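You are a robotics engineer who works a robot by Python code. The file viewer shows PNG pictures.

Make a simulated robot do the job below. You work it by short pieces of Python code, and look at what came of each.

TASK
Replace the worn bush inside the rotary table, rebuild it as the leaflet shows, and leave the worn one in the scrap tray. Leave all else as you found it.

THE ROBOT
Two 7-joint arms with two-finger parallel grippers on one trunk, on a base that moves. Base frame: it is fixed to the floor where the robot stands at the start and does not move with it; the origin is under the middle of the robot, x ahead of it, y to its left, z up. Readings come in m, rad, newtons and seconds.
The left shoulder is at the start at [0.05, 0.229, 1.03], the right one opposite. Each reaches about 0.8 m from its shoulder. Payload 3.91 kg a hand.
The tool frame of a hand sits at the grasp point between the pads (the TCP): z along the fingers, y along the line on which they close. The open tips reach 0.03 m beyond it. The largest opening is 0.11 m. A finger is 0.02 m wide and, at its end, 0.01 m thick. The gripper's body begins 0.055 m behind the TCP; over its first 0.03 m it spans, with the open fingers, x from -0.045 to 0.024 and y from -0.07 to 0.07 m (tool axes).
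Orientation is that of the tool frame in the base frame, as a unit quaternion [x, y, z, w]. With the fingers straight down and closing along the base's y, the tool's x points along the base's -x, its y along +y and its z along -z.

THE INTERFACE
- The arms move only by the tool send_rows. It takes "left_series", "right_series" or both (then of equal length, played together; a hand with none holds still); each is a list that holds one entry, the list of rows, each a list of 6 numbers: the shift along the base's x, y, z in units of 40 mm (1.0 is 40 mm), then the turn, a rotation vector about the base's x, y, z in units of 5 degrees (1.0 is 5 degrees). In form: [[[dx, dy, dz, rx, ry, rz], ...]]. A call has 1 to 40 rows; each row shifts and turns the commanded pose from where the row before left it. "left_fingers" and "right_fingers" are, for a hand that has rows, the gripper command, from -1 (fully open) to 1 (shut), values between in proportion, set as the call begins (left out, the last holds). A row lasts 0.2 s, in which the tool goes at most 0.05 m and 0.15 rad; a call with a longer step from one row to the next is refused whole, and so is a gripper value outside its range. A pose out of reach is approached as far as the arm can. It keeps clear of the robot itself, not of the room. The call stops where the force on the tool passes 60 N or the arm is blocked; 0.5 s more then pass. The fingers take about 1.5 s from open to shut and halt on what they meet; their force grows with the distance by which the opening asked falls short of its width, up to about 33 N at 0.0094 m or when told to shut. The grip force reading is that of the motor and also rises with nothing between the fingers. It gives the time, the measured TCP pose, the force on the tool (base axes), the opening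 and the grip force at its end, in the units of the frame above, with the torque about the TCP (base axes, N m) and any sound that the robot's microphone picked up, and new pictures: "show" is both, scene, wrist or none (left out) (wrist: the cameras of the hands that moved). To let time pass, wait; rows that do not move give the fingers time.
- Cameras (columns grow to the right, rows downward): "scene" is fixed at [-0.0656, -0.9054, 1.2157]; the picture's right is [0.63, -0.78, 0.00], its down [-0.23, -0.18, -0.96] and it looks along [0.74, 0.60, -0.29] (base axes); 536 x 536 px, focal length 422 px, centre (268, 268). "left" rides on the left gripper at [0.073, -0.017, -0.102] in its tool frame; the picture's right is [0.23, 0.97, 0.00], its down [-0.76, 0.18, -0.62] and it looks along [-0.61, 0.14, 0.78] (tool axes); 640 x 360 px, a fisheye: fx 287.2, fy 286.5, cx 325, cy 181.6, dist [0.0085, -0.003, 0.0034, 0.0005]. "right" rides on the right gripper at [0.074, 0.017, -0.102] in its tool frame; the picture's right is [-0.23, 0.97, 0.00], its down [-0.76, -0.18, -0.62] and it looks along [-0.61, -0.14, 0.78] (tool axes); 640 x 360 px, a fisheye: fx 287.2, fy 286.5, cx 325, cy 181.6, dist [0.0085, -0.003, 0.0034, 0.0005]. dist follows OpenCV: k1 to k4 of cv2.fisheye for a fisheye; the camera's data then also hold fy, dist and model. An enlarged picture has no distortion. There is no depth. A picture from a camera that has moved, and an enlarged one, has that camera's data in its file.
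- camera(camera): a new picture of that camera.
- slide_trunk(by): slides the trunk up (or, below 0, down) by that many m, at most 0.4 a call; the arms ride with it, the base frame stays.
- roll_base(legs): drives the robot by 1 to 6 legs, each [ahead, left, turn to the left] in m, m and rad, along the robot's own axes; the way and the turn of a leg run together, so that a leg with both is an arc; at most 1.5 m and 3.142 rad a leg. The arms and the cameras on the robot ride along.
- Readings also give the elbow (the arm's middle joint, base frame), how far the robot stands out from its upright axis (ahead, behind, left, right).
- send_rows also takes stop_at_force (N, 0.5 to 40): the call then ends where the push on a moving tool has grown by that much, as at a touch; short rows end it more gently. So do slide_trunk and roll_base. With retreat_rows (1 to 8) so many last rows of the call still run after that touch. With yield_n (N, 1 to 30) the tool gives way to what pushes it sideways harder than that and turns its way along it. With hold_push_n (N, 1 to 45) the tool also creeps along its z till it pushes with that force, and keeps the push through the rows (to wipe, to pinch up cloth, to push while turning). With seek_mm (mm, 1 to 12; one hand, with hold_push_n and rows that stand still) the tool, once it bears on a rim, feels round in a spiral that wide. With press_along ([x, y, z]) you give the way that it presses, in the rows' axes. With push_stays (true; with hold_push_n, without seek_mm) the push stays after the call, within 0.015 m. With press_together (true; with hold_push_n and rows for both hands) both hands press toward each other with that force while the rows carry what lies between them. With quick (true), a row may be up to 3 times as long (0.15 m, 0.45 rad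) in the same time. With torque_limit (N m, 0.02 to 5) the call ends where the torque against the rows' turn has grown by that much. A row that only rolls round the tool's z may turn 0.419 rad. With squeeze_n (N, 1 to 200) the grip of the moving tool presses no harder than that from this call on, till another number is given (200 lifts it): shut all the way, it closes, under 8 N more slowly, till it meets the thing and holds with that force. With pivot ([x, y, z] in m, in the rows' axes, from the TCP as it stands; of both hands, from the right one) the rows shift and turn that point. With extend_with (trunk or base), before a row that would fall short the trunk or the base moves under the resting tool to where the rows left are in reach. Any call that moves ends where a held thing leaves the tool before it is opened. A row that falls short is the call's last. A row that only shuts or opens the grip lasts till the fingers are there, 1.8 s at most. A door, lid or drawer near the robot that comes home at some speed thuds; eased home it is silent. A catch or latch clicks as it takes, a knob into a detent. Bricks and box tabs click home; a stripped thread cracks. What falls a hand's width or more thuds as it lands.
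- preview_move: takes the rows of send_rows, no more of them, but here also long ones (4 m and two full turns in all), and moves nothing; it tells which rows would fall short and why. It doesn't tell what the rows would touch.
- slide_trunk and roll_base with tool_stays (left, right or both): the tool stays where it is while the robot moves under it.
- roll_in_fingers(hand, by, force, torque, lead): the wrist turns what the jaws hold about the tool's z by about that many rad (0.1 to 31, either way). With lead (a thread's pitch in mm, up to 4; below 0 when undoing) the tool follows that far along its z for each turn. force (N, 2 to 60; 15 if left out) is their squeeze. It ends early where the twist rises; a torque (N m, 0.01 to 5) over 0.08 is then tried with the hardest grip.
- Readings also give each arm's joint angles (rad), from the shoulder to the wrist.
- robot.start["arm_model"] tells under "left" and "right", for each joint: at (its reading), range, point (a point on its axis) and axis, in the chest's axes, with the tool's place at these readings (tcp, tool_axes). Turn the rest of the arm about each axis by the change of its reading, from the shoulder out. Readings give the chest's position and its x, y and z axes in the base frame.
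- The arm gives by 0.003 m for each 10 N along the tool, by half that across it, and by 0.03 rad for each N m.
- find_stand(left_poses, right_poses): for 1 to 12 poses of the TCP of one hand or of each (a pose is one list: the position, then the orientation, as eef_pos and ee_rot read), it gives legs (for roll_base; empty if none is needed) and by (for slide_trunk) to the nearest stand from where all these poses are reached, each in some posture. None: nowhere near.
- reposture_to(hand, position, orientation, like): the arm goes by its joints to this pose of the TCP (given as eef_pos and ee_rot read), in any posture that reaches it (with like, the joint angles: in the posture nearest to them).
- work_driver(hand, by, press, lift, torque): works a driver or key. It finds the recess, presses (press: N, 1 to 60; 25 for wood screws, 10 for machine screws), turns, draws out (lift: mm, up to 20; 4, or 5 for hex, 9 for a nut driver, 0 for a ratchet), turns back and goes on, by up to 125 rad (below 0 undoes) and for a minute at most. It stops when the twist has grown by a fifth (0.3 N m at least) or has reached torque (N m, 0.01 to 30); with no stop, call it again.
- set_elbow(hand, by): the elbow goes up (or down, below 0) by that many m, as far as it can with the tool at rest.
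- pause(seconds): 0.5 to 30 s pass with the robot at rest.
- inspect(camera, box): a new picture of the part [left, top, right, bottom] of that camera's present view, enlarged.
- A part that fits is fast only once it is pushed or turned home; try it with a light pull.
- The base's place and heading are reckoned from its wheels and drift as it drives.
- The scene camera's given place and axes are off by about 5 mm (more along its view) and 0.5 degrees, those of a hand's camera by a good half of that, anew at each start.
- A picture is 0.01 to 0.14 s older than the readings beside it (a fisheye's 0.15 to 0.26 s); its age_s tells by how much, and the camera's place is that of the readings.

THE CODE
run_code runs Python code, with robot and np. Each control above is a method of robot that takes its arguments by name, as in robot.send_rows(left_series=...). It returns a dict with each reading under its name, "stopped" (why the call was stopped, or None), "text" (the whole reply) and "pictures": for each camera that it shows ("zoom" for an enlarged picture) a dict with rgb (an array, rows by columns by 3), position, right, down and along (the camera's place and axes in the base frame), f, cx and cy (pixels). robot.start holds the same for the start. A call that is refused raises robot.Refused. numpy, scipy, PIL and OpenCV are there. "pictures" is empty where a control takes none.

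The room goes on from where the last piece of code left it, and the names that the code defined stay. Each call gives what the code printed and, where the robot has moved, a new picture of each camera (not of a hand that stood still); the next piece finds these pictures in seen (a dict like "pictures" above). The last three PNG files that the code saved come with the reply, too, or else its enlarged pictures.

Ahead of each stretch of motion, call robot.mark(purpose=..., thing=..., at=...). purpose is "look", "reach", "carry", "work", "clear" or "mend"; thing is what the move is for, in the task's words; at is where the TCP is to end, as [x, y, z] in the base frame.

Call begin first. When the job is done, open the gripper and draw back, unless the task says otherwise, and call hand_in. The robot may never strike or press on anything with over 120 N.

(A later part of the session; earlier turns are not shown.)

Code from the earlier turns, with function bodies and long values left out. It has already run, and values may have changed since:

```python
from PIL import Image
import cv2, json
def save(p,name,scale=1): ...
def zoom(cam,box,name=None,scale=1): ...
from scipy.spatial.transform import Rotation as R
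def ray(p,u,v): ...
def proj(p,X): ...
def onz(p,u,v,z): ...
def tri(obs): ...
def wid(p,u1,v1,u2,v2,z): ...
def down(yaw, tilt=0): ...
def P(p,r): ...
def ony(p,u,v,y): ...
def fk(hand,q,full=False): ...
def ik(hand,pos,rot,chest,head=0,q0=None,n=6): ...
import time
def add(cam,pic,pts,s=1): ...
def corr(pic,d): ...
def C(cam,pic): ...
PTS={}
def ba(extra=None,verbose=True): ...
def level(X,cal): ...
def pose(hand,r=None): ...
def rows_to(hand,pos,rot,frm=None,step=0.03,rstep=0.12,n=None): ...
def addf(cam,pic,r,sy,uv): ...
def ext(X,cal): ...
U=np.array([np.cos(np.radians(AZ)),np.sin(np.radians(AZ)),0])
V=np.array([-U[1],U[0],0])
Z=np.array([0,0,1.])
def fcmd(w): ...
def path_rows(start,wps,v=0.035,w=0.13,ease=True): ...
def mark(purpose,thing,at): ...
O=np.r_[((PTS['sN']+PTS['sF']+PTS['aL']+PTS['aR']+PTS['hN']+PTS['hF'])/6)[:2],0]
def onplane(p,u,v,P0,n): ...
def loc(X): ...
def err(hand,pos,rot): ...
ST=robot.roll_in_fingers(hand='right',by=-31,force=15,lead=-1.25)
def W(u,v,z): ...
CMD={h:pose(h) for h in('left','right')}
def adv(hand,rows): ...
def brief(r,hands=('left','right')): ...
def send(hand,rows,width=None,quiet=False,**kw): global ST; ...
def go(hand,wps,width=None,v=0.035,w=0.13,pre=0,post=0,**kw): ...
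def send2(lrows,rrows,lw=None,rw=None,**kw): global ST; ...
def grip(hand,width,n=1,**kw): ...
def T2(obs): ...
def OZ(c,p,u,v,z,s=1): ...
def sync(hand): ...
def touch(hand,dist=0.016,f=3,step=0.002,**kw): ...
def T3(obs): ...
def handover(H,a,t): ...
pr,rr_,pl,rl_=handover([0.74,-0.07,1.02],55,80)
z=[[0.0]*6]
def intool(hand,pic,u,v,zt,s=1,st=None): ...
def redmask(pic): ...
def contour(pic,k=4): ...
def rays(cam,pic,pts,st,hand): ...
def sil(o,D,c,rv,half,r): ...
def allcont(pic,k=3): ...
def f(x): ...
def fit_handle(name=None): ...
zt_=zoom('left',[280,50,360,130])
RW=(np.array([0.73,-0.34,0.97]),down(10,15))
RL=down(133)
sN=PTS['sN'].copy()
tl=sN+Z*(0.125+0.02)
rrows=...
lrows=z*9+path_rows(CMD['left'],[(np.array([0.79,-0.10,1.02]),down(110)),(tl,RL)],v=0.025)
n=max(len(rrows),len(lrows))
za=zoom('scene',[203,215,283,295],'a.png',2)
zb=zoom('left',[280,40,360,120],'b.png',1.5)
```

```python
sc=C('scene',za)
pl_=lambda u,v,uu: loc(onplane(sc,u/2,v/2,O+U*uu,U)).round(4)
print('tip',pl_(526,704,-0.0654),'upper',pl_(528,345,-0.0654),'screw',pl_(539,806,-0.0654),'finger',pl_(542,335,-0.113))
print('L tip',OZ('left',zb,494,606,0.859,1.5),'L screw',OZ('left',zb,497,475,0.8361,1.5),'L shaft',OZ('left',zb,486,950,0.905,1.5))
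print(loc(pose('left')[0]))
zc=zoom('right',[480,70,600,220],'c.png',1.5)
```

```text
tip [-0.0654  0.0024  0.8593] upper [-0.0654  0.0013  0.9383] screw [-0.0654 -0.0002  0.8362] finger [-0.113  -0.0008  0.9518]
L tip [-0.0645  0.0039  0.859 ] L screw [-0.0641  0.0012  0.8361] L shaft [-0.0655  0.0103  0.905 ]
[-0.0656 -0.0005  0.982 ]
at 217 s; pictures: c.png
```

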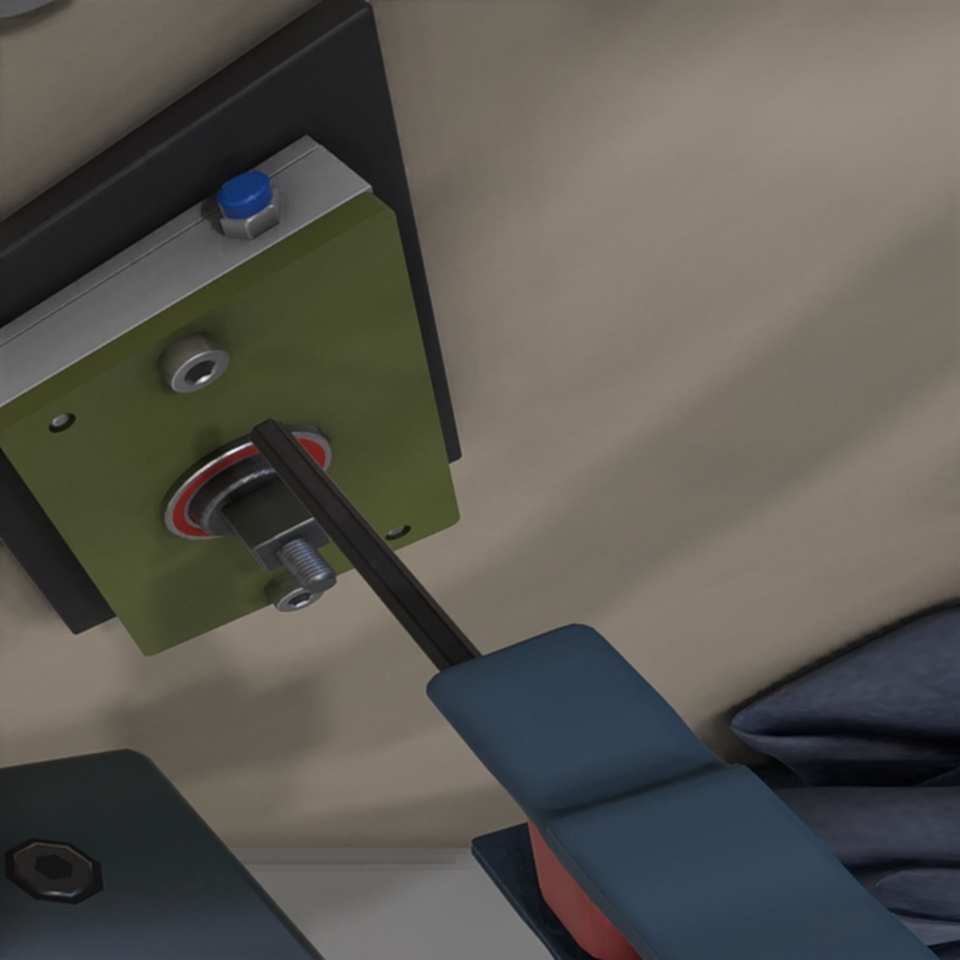

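```python
d=-V*0.0026+U*0.0004-Z*0.017
mark('work','near screw of the rotary table',pose('left')[0]+d)
go('left',[(CMD['left'][0]+d,RL)],v=0.006)
KN=pose('left')[0].copy()
za=zoom('scene',[203,215,283,295],'a.png',2)
t0=time.time()
ST=robot.work_driver(hand='left',by=-1.0,press=10,lift=5,torque=2.5)
brief(ST,('left',));print(time.time()-t0)
zb=zoom('scene',[203,215,283,295],'b.png',2)
zc=zoom('left',[280,40,360,120],'c.png',1.5)
```

```text
left t 218.8 uvz [-0.0632 -0.0027  0.9637] e [ 1.8 -0.  -0.4] [ 0.01  0.26 -0.39] F [-0.5 -0.6 -0.8] T [0.04, -0.02, 0.02] w 0.0791 g 32.9 elb [0.71 0.16 1.15]
left t 242.6 uvz [-0.0638 -0.0024  0.9548] e [ 1.2  0.2 -9.3] [ 0.12  0.31 31.37] F [ 0.9 -1.1 -0.8] T [0.02, -0.13, 0.02] w 0.0791 g 32.8 elb [0.71 0.16 1.14]
  >> ['turned: -0.977']
48.43374848365784
at 243 s; pictures: scene, left, a.png, b.png, c.png
```

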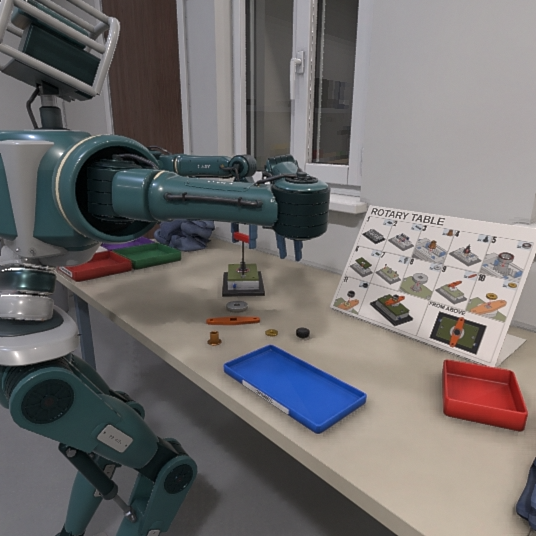

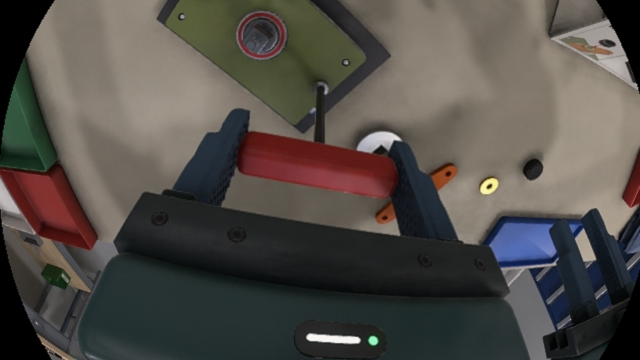

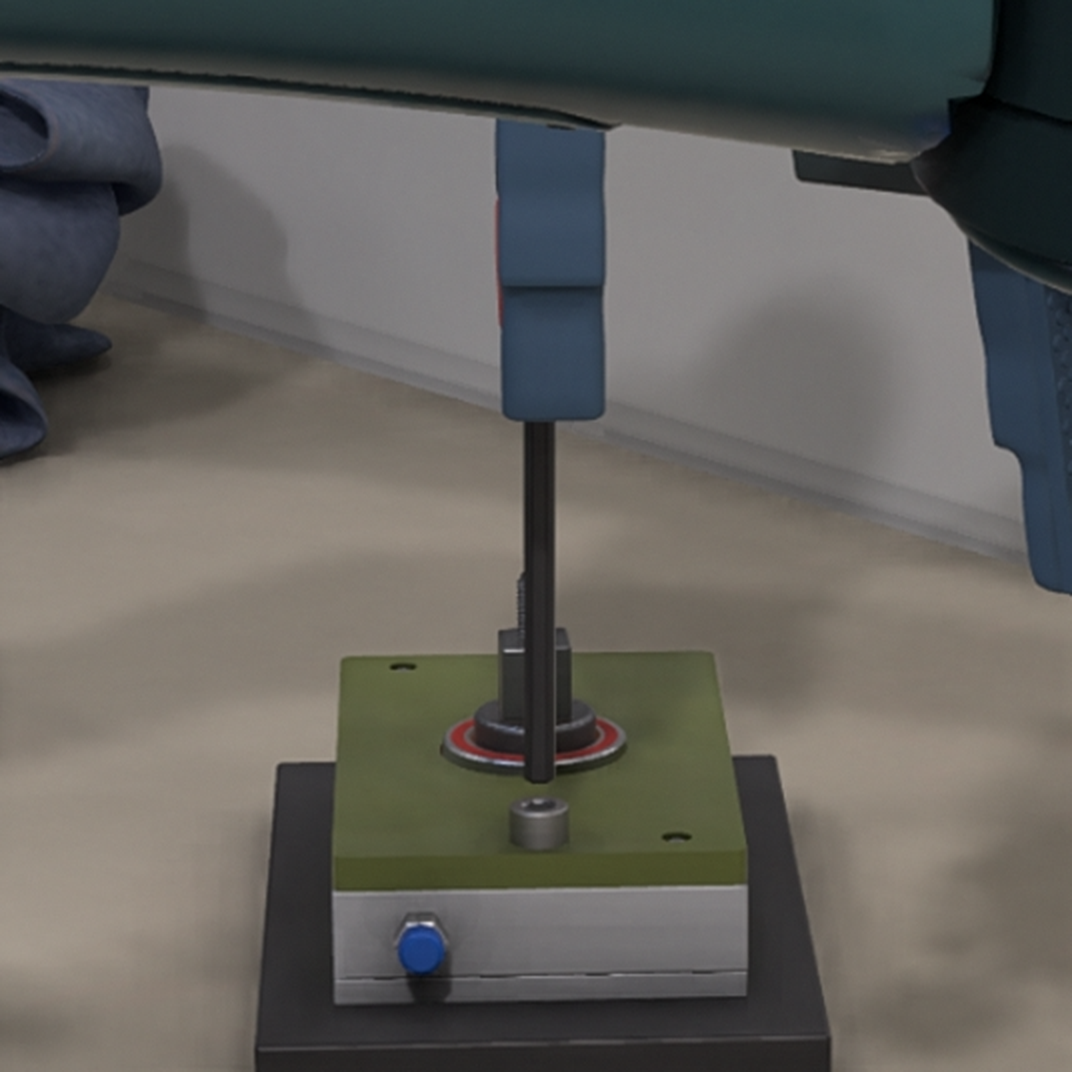

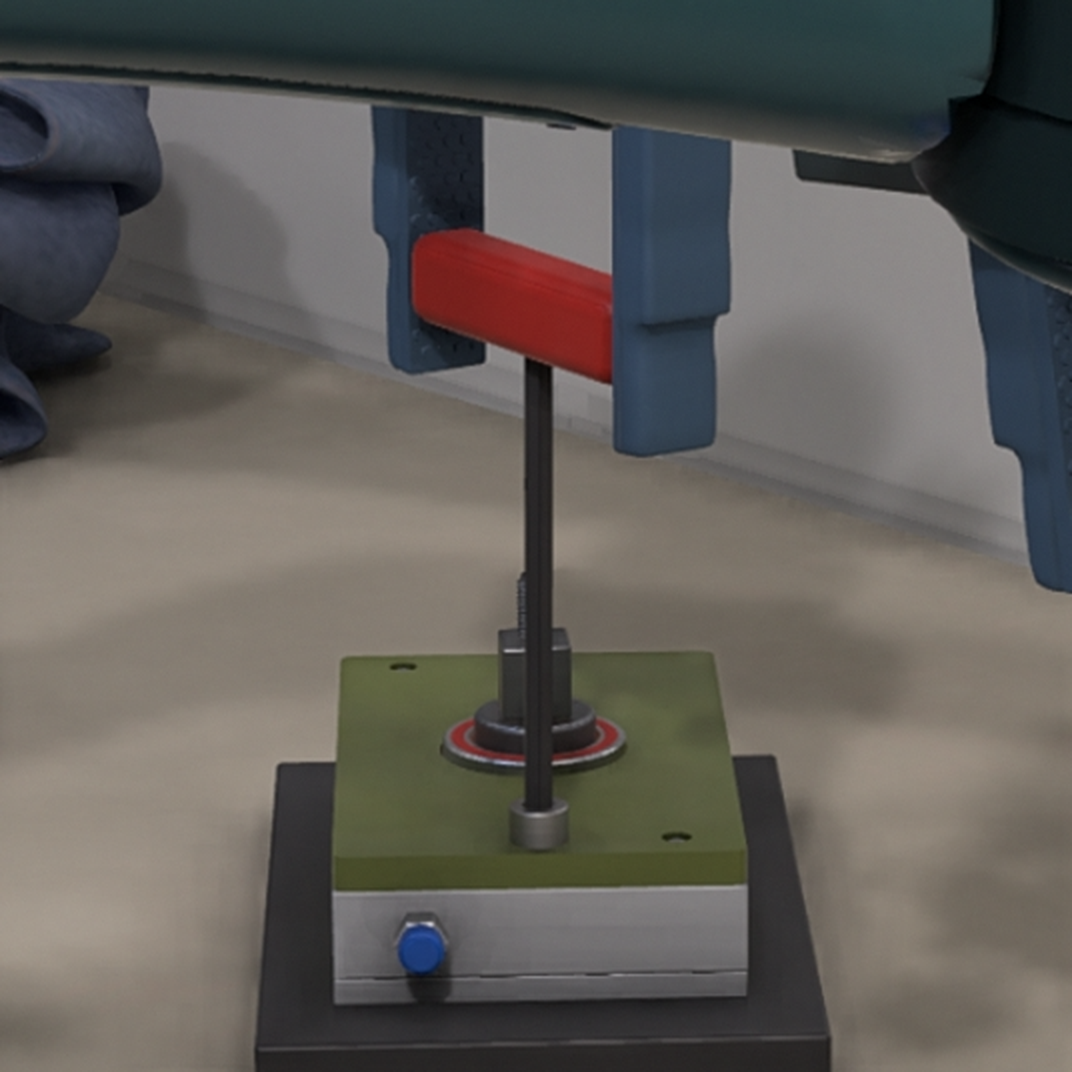

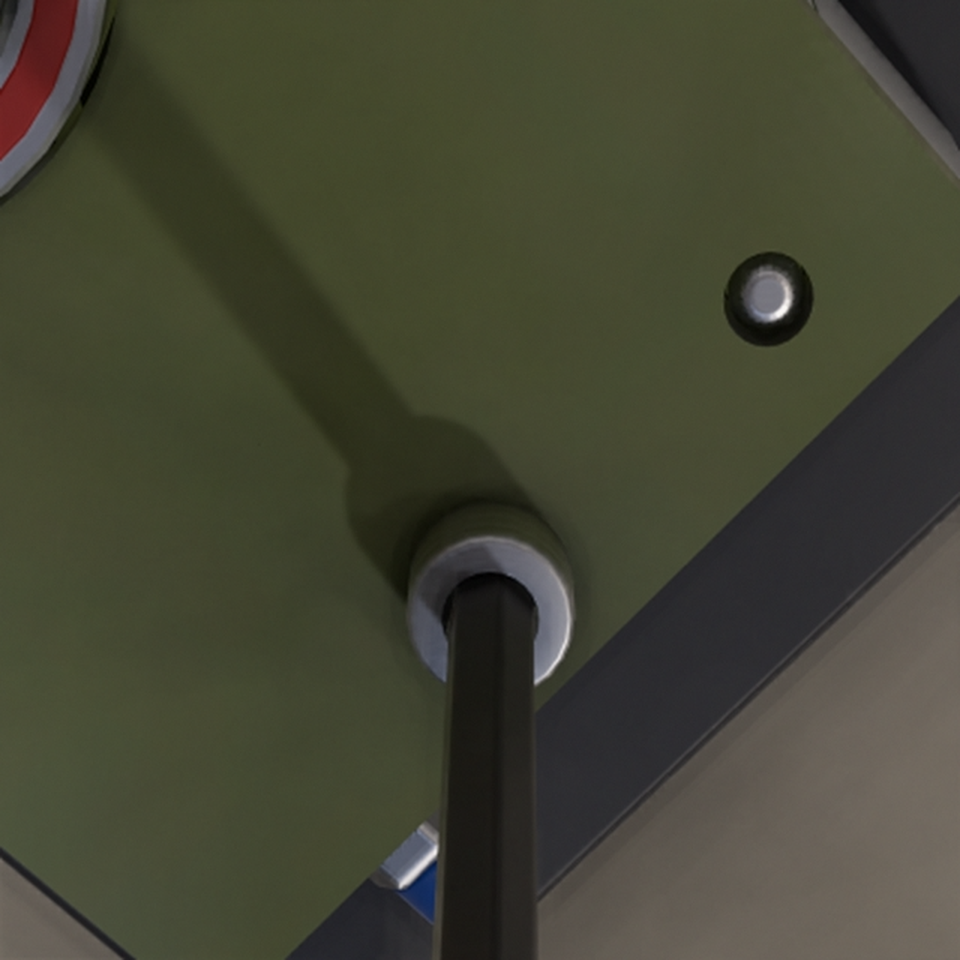

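```python
def zaxis(hand):
    p,Rr=pose(hand); zz=Rr.apply([0,0,1]); xx=Rr.apply([-1,0,0]); print(hand,'lean u,v deg',np.degrees([zz@U,zz@V]).round(2),'yaw',np.degrees(np.arctan2(xx[1],xx[0])).round(1),'q',ST[hand+'_joint angles'])
t0=time.time()
ST=robot.work_driver(hand='left',by=-25,press=10,lift=5,torque=2.5)
brief(ST,('left',));zaxis('left');print(time.time()-t0)
zb=zoom('scene',[203,215,283,295],'b.png',2)
zc=zoom('left',[280,40,360,120],'c.png',1.5)
```

```text
left t 304.5 uvz [-0.0659 -0.0015  0.9606] e [-0.9  1.1 -3.5] [ -0.26   0.01 -17.42] F [ 0.6  0.1 -0.8] T [-0.01, 0.01, -0.02] w 0.0791 g 32.7 elb [0.71 0.16 1.14]
  >> ['turned: 0.0', 'stopped: the bit has found no recess']
left lean u,v deg [-0.05 -0.25] yaw 115.6 q [1.585, 0.145, -1.531, 1.323, -1.569, 1.611, 0.211]
133.85558581352234
at 305 s; pictures: scene, left, b.png, c.png
```

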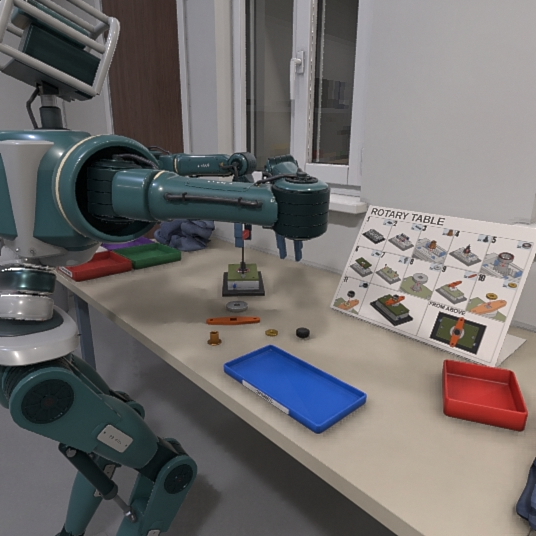

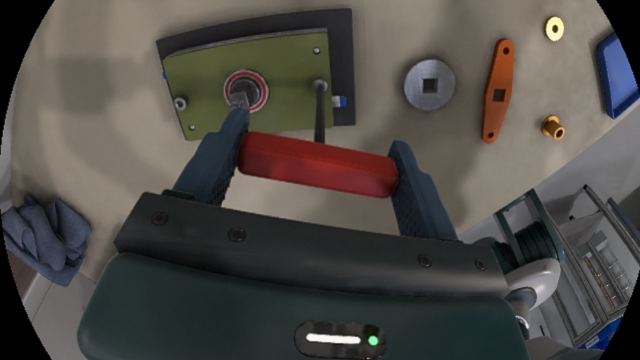

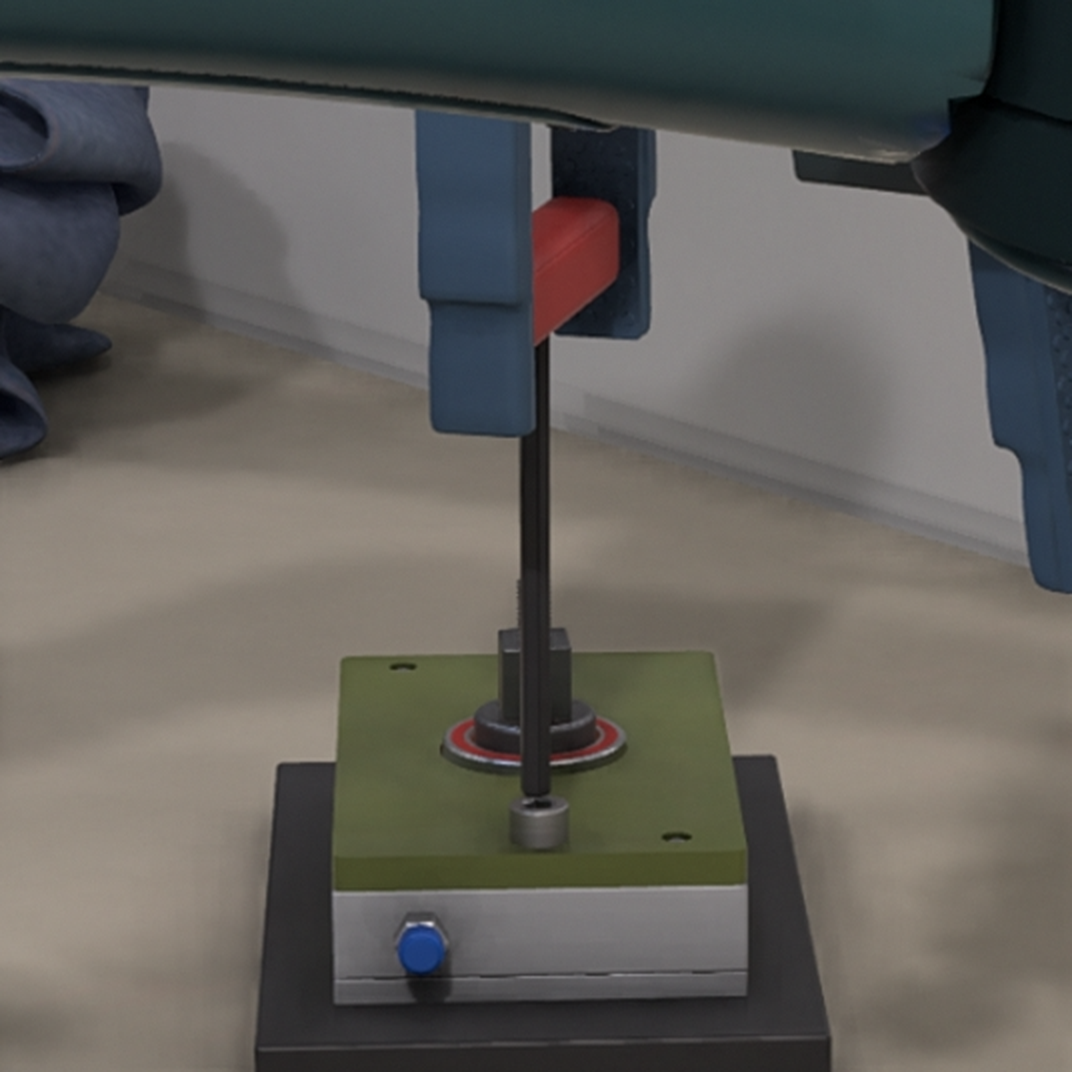

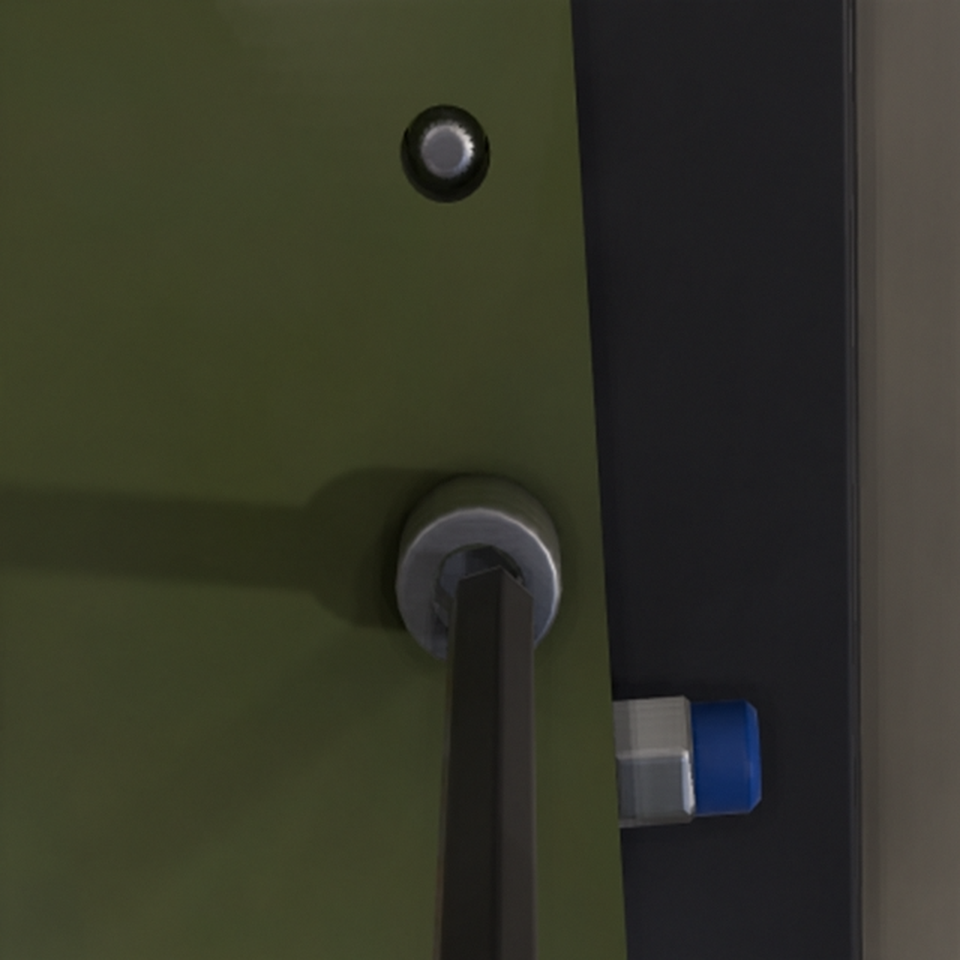

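```python
TIPUV=(494,606)
def aim(screw_uv,zhead,pic,h=0.005,yaw=None):
    """shift so the tip stands h over the screw whose top centre is seen at screw_uv (1.5x zoom)"""
    p,Rr=pose('left'); tipz=p[2]-0.1227
    t=onz(C('left',pic),TIPUV[0]/1.5,TIPUV[1]/1.5,tipz); s=onz(C('left',pic),screw_uv[0]/1.5,screw_uv[1]/1.5,zhead)
    d=s-t+Z*h; print('shift uvz',(np.array([d@U,d@V,d[2]])*1000).round(1)); return d
def yawof(hand):
    xx=pose(hand)[1].apply([-1,0,0]); return np.degrees(np.arctan2(xx[1],xx[0]))
CMD['left']=pose('left')
d=aim((478,585),0.8363,zc)
mark('mend','near screw of the rotary table',pose('left')[0]+d)
go('left',[(CMD['left'][0]+d,down(yawof('left')))],v=0.006)
mark('work','near screw of the rotary table',pose('left')[0])
t0=time.time()
ST=robot.work_driver(hand='left',by=-30,press=10,lift=5,torque=2.5)
brief(ST,('left',));zaxis('left');print(time.time()-t0)
zb=zoom('scene',[203,215,283,295],'b.png',2)
zc=zoom('left',[280,40,360,120],'c.png',1.5)
```

```text
shift uvz [ 1.2 -1.2  3.4]
left t 305.2 uvz [-0.0641 -0.0029  0.9636] e [ 0.7 -0.2 -0.4] [-0.03  0.11  0.  ] F [ 0.4  0.4 -0.1] T [0.02, 0.05, 0.01] w 0.0791 g 32.8 elb [0.71 0.16 1.14]
left t 356.4 uvz [-0.0646  0.0019  0.9608] e [ 0.1  4.6 -3.2] [ -1.18  -1.04 125.24] F [ 0.1 -0.4 -1.1] T [0.02, -0.01, -0.03] w 0.0791 g 33.2 elb [0.71 0.16 1.13]
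  >> ['turned: -6.475']
left lean u,v deg [1.24 0.31] yaw -119.2 q [1.555, 0.14, -1.487, 1.326, -1.621, 1.663, 2.403]
108.26273703575134
at 356 s; pictures: scene, left, b.png, c.png
```

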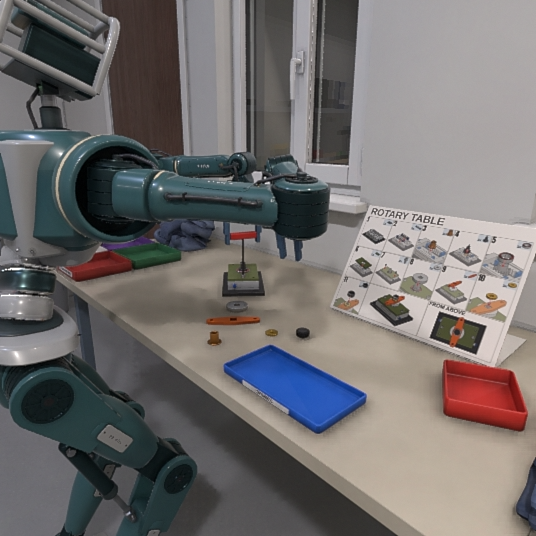

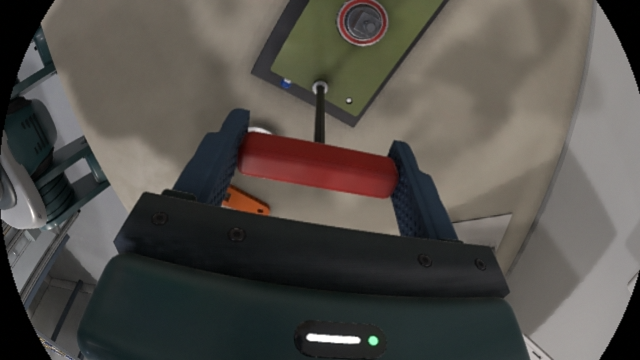

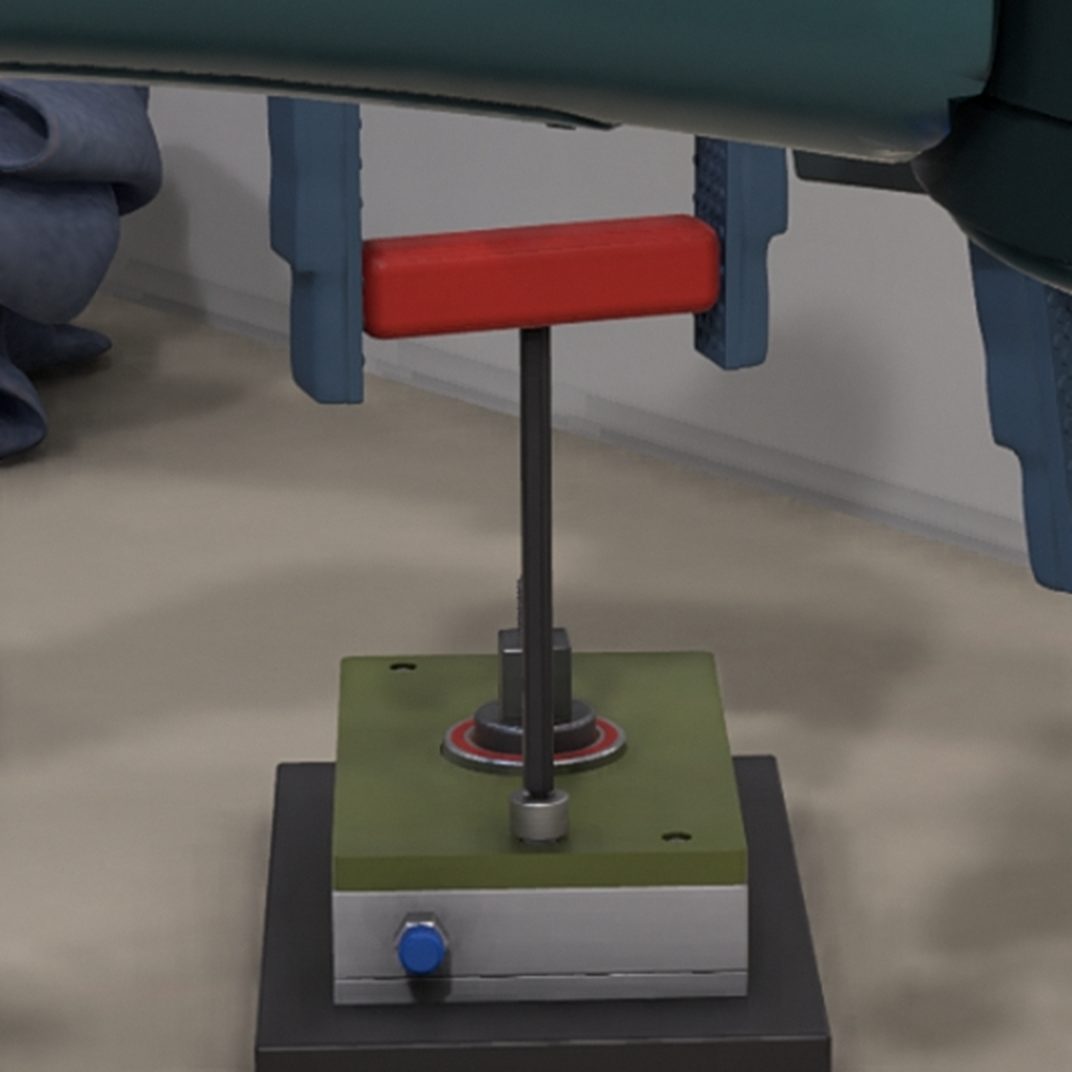

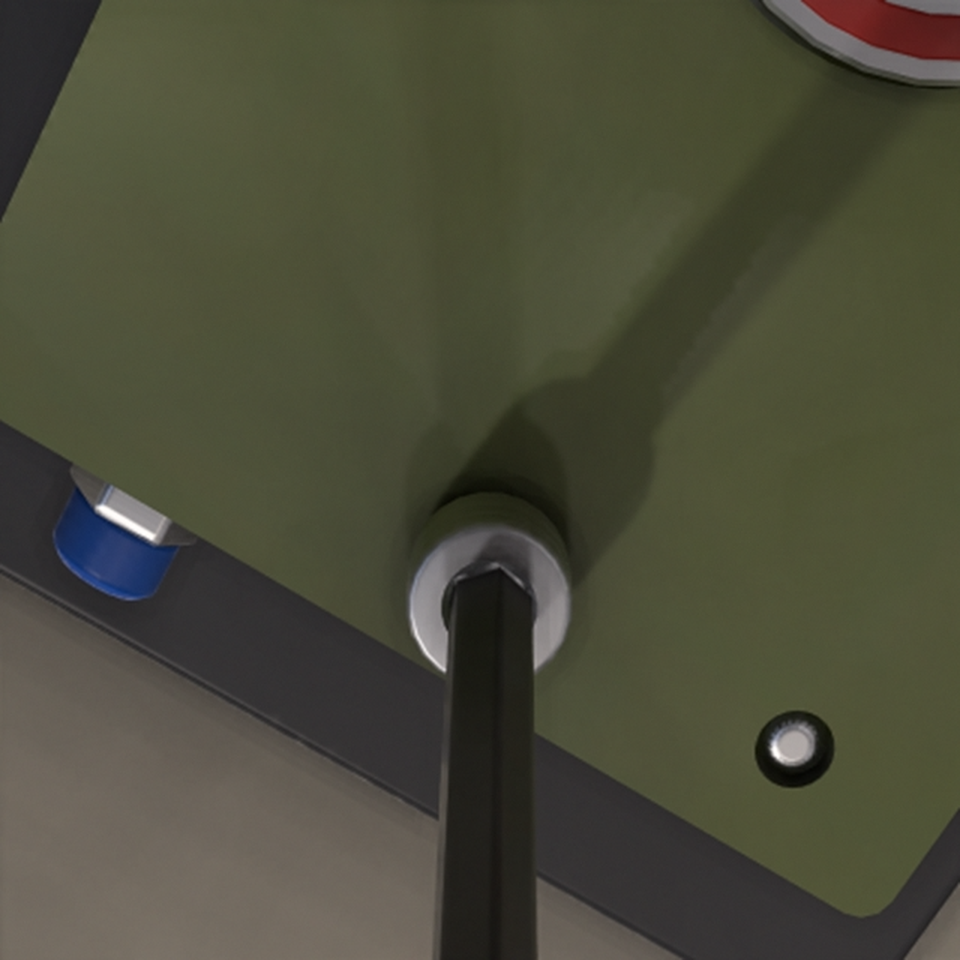

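```python
TIP=np.array([-0.0034,0,0.1227])
p,Rr=pose('left'); print('tip',loc(p+Rr.apply(TIP)))
zz=Rr.apply([0,0,1])
row=[0,0,0]+list(map(float,zz*20/5))
for kw in ({},dict(pivot=list(map(float,Rr.apply(TIP))))):
    try: print(robot.preview_move(left_series=[[row]*15],**kw)['text'])
    except Exception as e: print('ERR',e)
```

```text
tip [-0.0652  0.0015  0.8381]
every row is in reach
every row is in reach
at 356 s; pictures: scene
```

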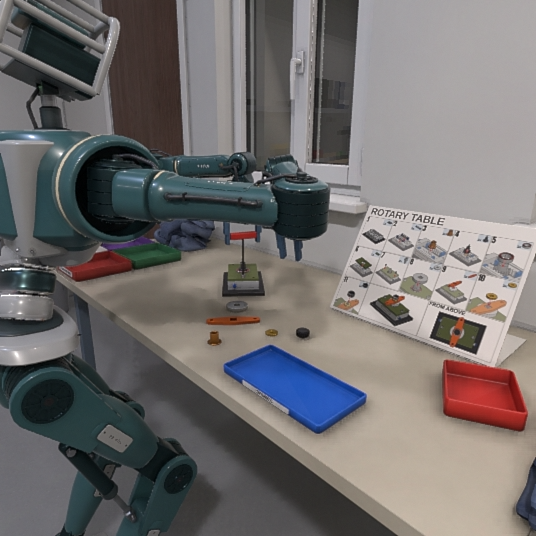

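```python
def tcp_for(tip,yaw): return np.array(tip)-down(yaw).apply(TIP)
def tip_now():
    p,Rr=pose('left'); return p+Rr.apply(TIP)
def spin(deg,per=20,**kw):
    """turn the key about the upright line through its tip"""
    n=int(np.ceil(abs(deg)/per))+2; wg=np.ones(n); wg[0]=wg[-1]=0.4
    rows=[[0,0,0,0,0,float(deg*w/wg.sum()/5)] for w in wg]
    p,Rr=CMD['left']; piv=Rr.apply(TIP); piv[2]=0; tipc=p+piv
    global ST
    ST=robot.send_rows(left_series=[rows],pivot=list(map(float,piv)),**kw)
    R2=R.from_euler('z',deg,degrees=True); pn=tipc-R2.apply(piv)
    if 'hold_push_n' in kw: pn[2]=pose('left')[0][2]
    CMD['left']=(pn,R2*Rr)
    if ST['stopped']: CMD['left']=pose('left')
    brief(ST,('left',))
CMD['left']=pose('left')
YAW=240.8; SC=W(-0.0648,0.001,0); HEAD=0.8379
mark('work','near screw of the rotary table',tcp_for(SC+Z*(HEAD+0.003),YAW-300))
go('left',[(tcp_for(SC+Z*(HEAD+0.003),YAW),down(YAW))],v=0.006)
try: spin(-300)
except robot.Refused as e:
    print(e); spin(-300,per=8.4)
YAW-=300
zaxis('left'); print(loc(tip_now()))
zb=zoom('scene',[223,255,263,295],'b.png',1.5)
zc=zoom('left',[280,40,360,120],'c.png',1.5)
```

```text
left t 357.1 uvz [-0.0636  0.0026  0.9649] e [-2.   0.6  1.3] [ 0.06 -0.25  0.03] F [ 0.4 -0.3 -1.5] T [0.01, -0.02, 0.04] w 0.0791 g 33.3 elb [0.71 0.17 1.13]
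left t 360.8 uvz [-0.0638  0.0036  0.9647] e [ 0.3 -0.7  1.1] [0.08 0.14 0.12] F [ 1.1  0.5 -1. ] T [-0.01, 0.03, 0.01] w 0.0791 g 33.2 elb [0.71 0.17 1.14]
left lean u,v deg [-0.14  0.07] yaw -59.1 q [1.576, 0.162, -1.506, 1.344, -1.578, 1.635, -2.834]
[-0.0648  0.0004  0.842 ]
at 361 s; pictures: scene, left, b.png, c.png
```

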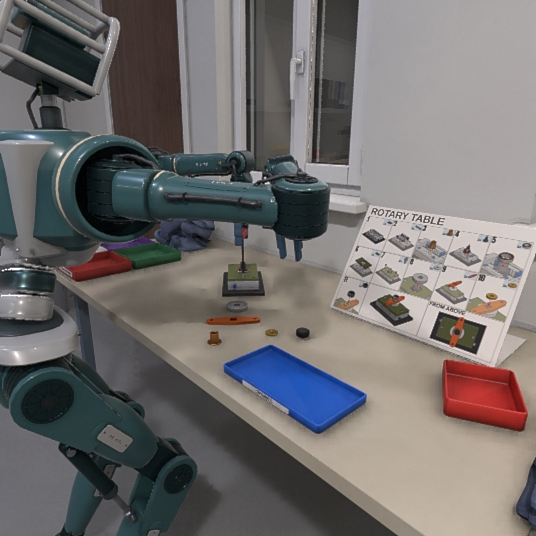

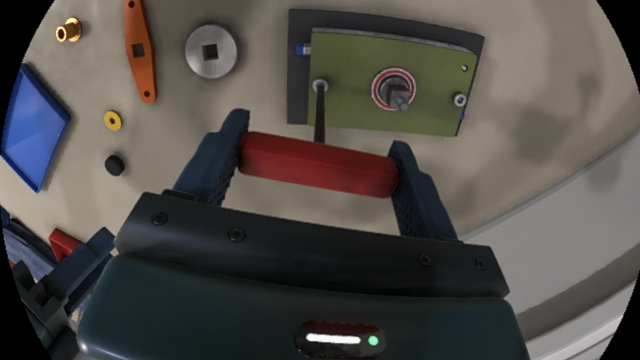

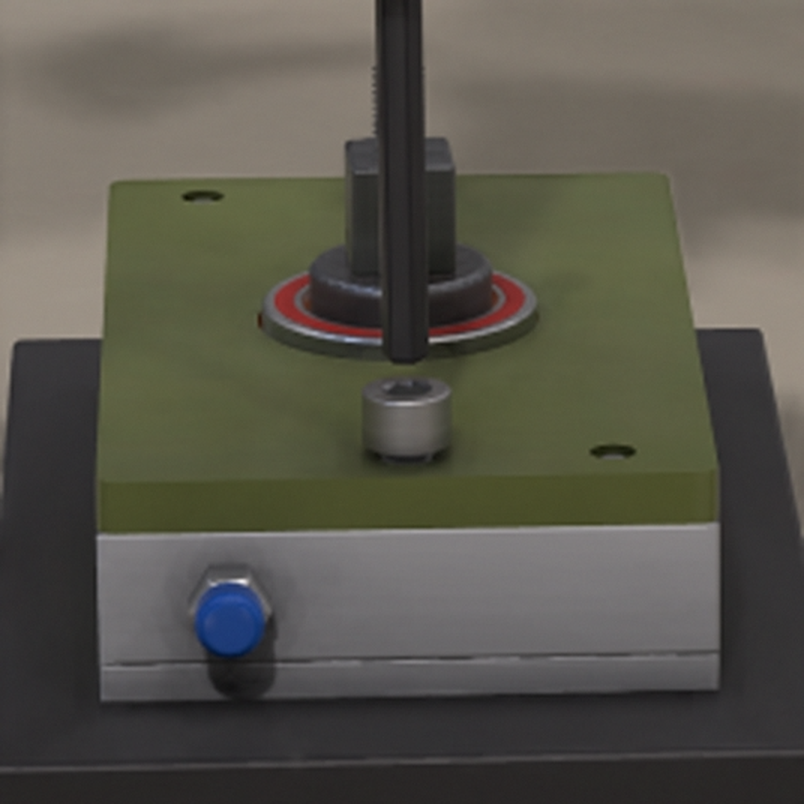

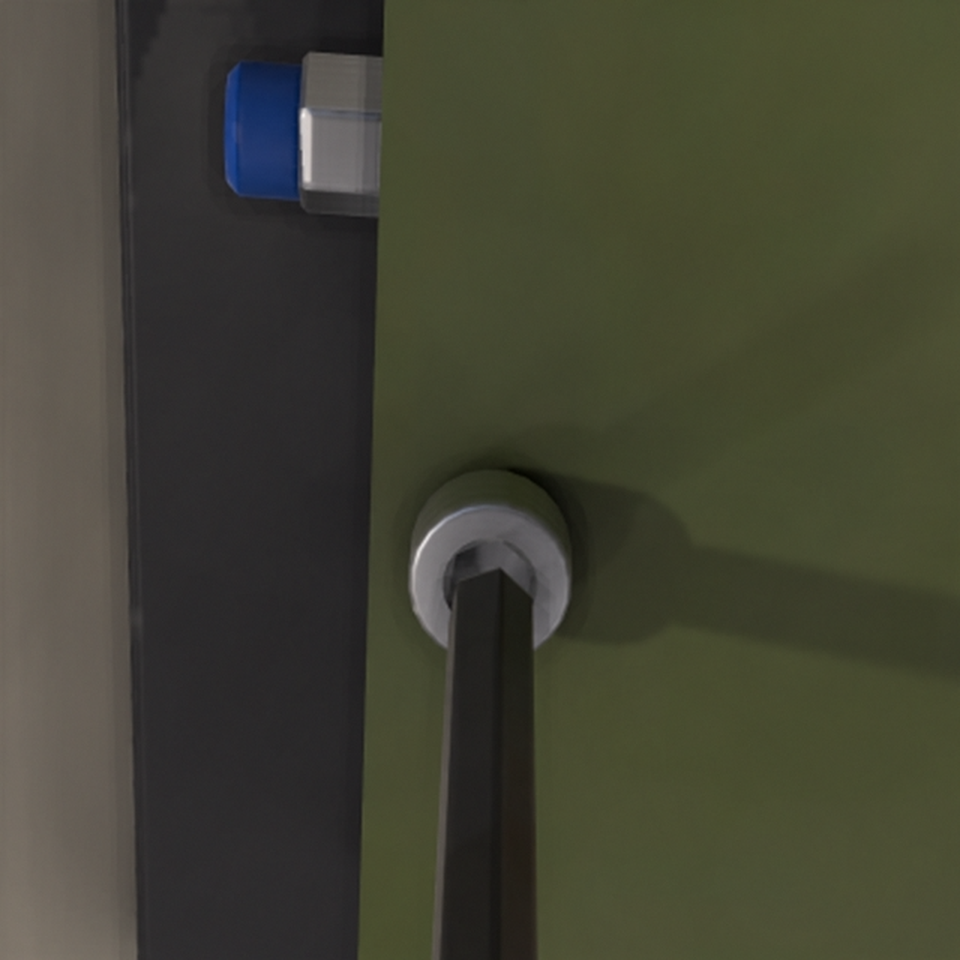

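```python
def seat(head):
    touch('left',0.012,f=5,step=0.002)
    depth=head-tip_now()[2]; print('depth mm',round(depth*1000,1)); return depth
dep=seat(HEAD)
if dep>0.002:
    spin(310,per=15,hold_push_n=4); YAW+=310
    zaxis('left'); print(loc(tip_now()))
zb=zoom('scene',[223,255,263,295],'b.png',1.5)
zc=zoom('left',[280,40,360,120],'c.png',1.5)
```

```text
left t 362.7 uvz [-0.0648  0.0044  0.9559] e [-0.7  0.1  0. ] [0.22 0.07 0.28] F [ 0.3  0.6 -0.7] T [0.05, -0.01, 0.0] w 0.0791 g 32.7 elb [0.71 0.17 1.13]
  >> ["stopped in row 6 (left hand): the force on the tool changed by as much as was asked; the commanded pose now lies on the row's line, as far along as the tool got"]
depth mm 4.7
left t 367.7 uvz [-0.061   0.0018  0.9568] e [ 0.8 -0.8  0. ] [ 0.44 -0.17  0.24] F [0.5 0.4 3.2] T [0.05, 0.07, 0.0] w 0.0791 g 32.5 elb [0.71 0.16 1.12]
left lean u,v deg [0.17 0.44] yaw -109.0 q [1.532, 0.15, -1.468, 1.325, -1.63, 1.662, 2.567]
[-0.0636  0.0011  0.8341]
at 368 s; pictures: scene, left, b.png, c.png
```

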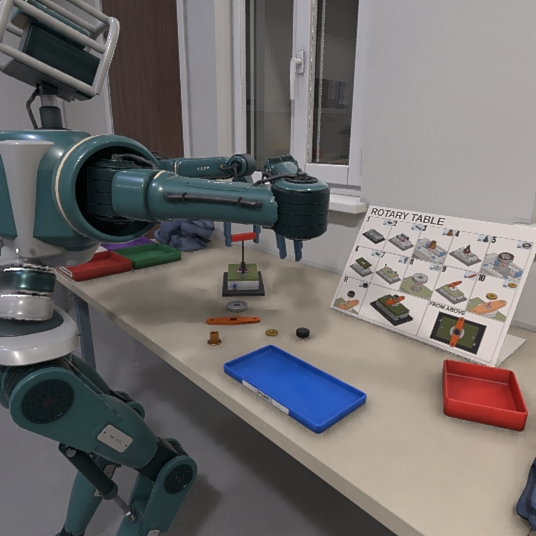

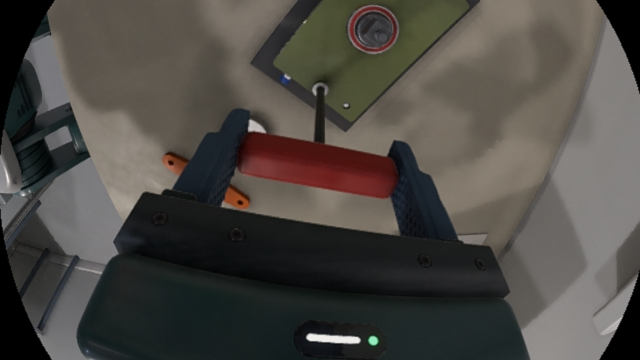

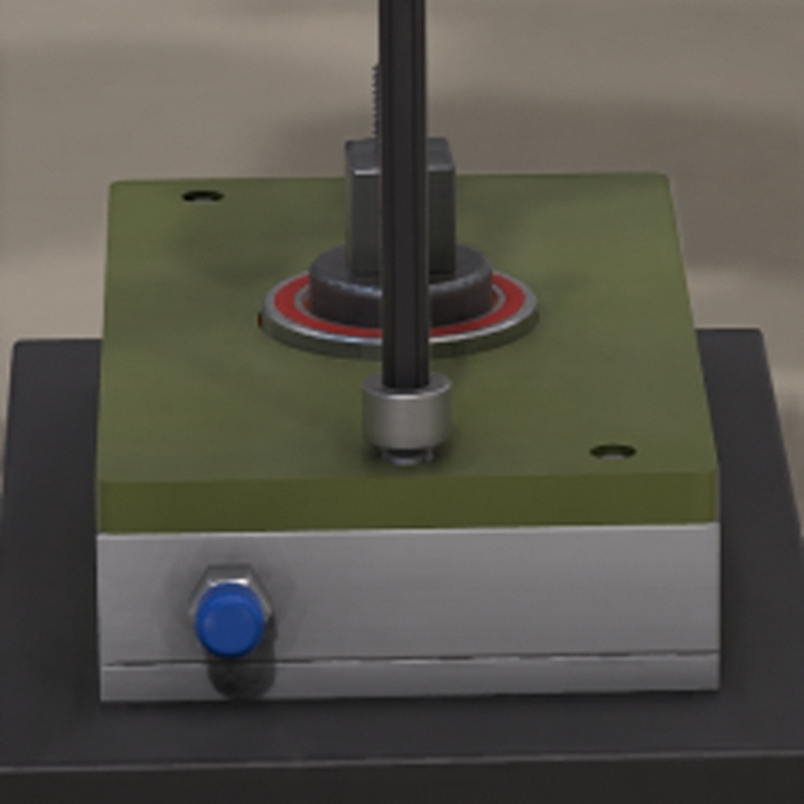

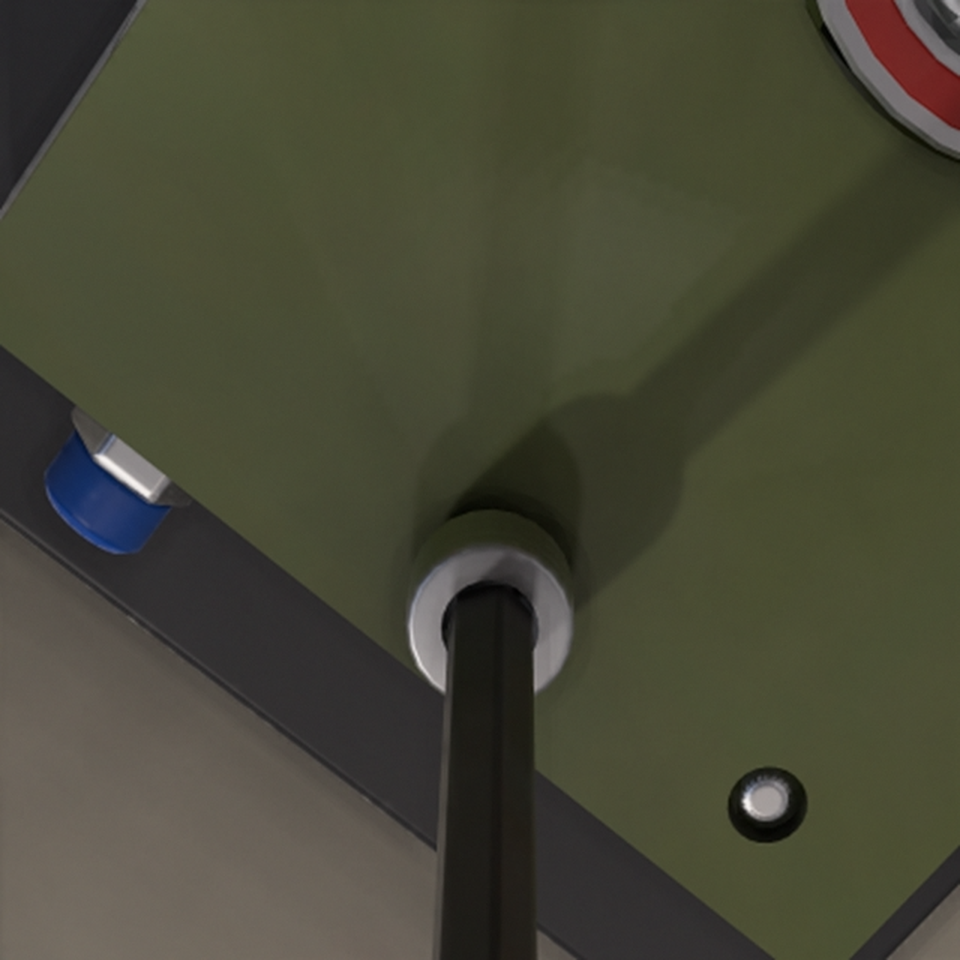

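```python
CROPS=[]
def headcrop(P,n=20):
    u,v=proj(C('scene',seen['scene']),P)[0]
    zz_=zoom('scene',[u-n/2,v-n/2,u+n/2,v+n/2]); CROPS.append(zz_); return zz_
def montage(name,L=None):
    L=L or CROPS; Image.fromarray(np.hstack([cv2.resize(c['rgb'],(300,300)) for c in L])).save(name)
def stroke(sgn=1,deg=300,play=3,push=4,tl=None,per=15):
    """lift, turn back, set in, turn; sgn=+1 undoes"""
    global YAW,HEAD
    YAW-=sgn*play
    go('left',[(tcp_for(SC+Z*(HEAD+0.003),YAW),down(YAW))],v=0.005,quiet=True)
    spin(-sgn*deg); YAW-=sgn*deg
    dep=seat(HEAD)
    if dep<0.002: return False
    kw=dict(hold_push_n=push)
    if tl: kw['torque_limit']=tl
    spin(sgn*(deg+play),per=per,**kw); 
    if ST['stopped']: return False
    YAW+=sgn*(deg+play); HEAD+=sgn*0.00125*deg/360; print('tip z',tip_now()[2].round(4),'head',round(HEAD,4))
    return True
HEAD=0.8389
headcrop(sN)
for k in range(3):
    ok=stroke(); headcrop(sN)
    if not ok: break
montage('a.png')
```

```text
left t 372.6 uvz [-0.0662  0.0027  0.9641] e [-1.7 -1.7 -0.5] [ 0.19 -0.17  0.1 ] F [ 0.4 -0.2 -0.8] T [0.02, 0.04, 0.02] w 0.0791 g 32.9 elb [0.71 0.16 1.14]
left t 374.3 uvz [-0.0646  0.0046  0.9571] e [-0.1  0.2  0. ] [ 0.26 -0.03  0.35] F [-0.   0.3 -0.9] T [0.0, 0.05, 0.01] w 0.0791 g 33.3 elb [0.71 0.17 1.13]
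  >> ["stopped in row 6 (left hand): the force on the tool changed by as much as was asked; the commanded pose now lies on the row's line, as far along as the tool got"]
depth mm 4.5
left t 379.4 uvz [-0.0627  0.0021  0.9572] e [-0.9 -0.5  0. ] [ 0.31 -0.27  0.4 ] F [-1.   0.1  3. ] T [0.08, 0.09, 0.02] w 0.0791 g 33.0 elb [0.71 0.16 1.12]
tip z 0.8345 head 0.8399
left t 384.3 uvz [-0.0655  0.0034  0.9648] e [-1.  -1.  -0.8] [ 0.15 -0.07 -0.01] F [ 0.2 -0.7 -1.1] T [-0.04, 0.01, -0.01] w 0.0791 g 32.6 elb [0.71 0.16 1.14]
left t 386.1 uvz [-0.0645  0.0025  0.9586] e [-0.  -1.9  0. ] [0.21 0.08 0.25] F [0.6 0.  0.8] T [0.04, -0.02, -0.01] w 0.0791 g 33.1 elb [0.72 0.16 1.13]
  >> ["stopped in row 6 (left hand): the force on the tool changed by as much as was asked; the commanded pose now lies on the row's line, as far along as the tool got"]
depth mm 4.1
left t 391.2 uvz [-0.0631  0.0003  0.9586] e [-1.3 -2.2  0. ] [ 0.34 -0.05  0.4 ] F [-0.5  1.5  2.2] T [0.04, 0.11, -0.03] w 0.0791 g 32.9 elb [0.71 0.16 1.12]
tip z 0.8359 head 0.841
left t 396.2 uvz [-0.0646  0.0028  0.9667] e [-0.1 -1.5  0. ] [ 0.28  0.23 -0.01] F [ 0.4 -0.6 -0.5] T [0.01, 0.02, 0.02] w 0.0791 g 32.7 elb [0.71 0.16 1.14]
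left t 397.9 uvz [-0.065   0.0029  0.9588] e [-0.5 -1.5  0. ] [0.39 0.27 0.1 ] F [1.1 0.7 1. ] T [0.04, 0.04, -0.03] w 0.0791 g 32.9 elb [0.72 0.17 1.13]
  >> ["stopped in row 6 (left hand): the force on the tool changed by as much as was asked; the commanded pose now lies on the row's line, as far along as the tool got"]
depth mm 4.9
left t 402.9 uvz [-0.0618  0.0009  0.9592] e [ 0.  -1.7  0. ] [ 0.33 -0.16  0.24] F [0.6 0.4 2.4] T [0.02, 0.02, -0.02] w 0.0791 g 33.0 elb [0.71 0.16 1.12]
tip z 0.8365 head 0.842
at 403 s; pictures: scene, a.png
```

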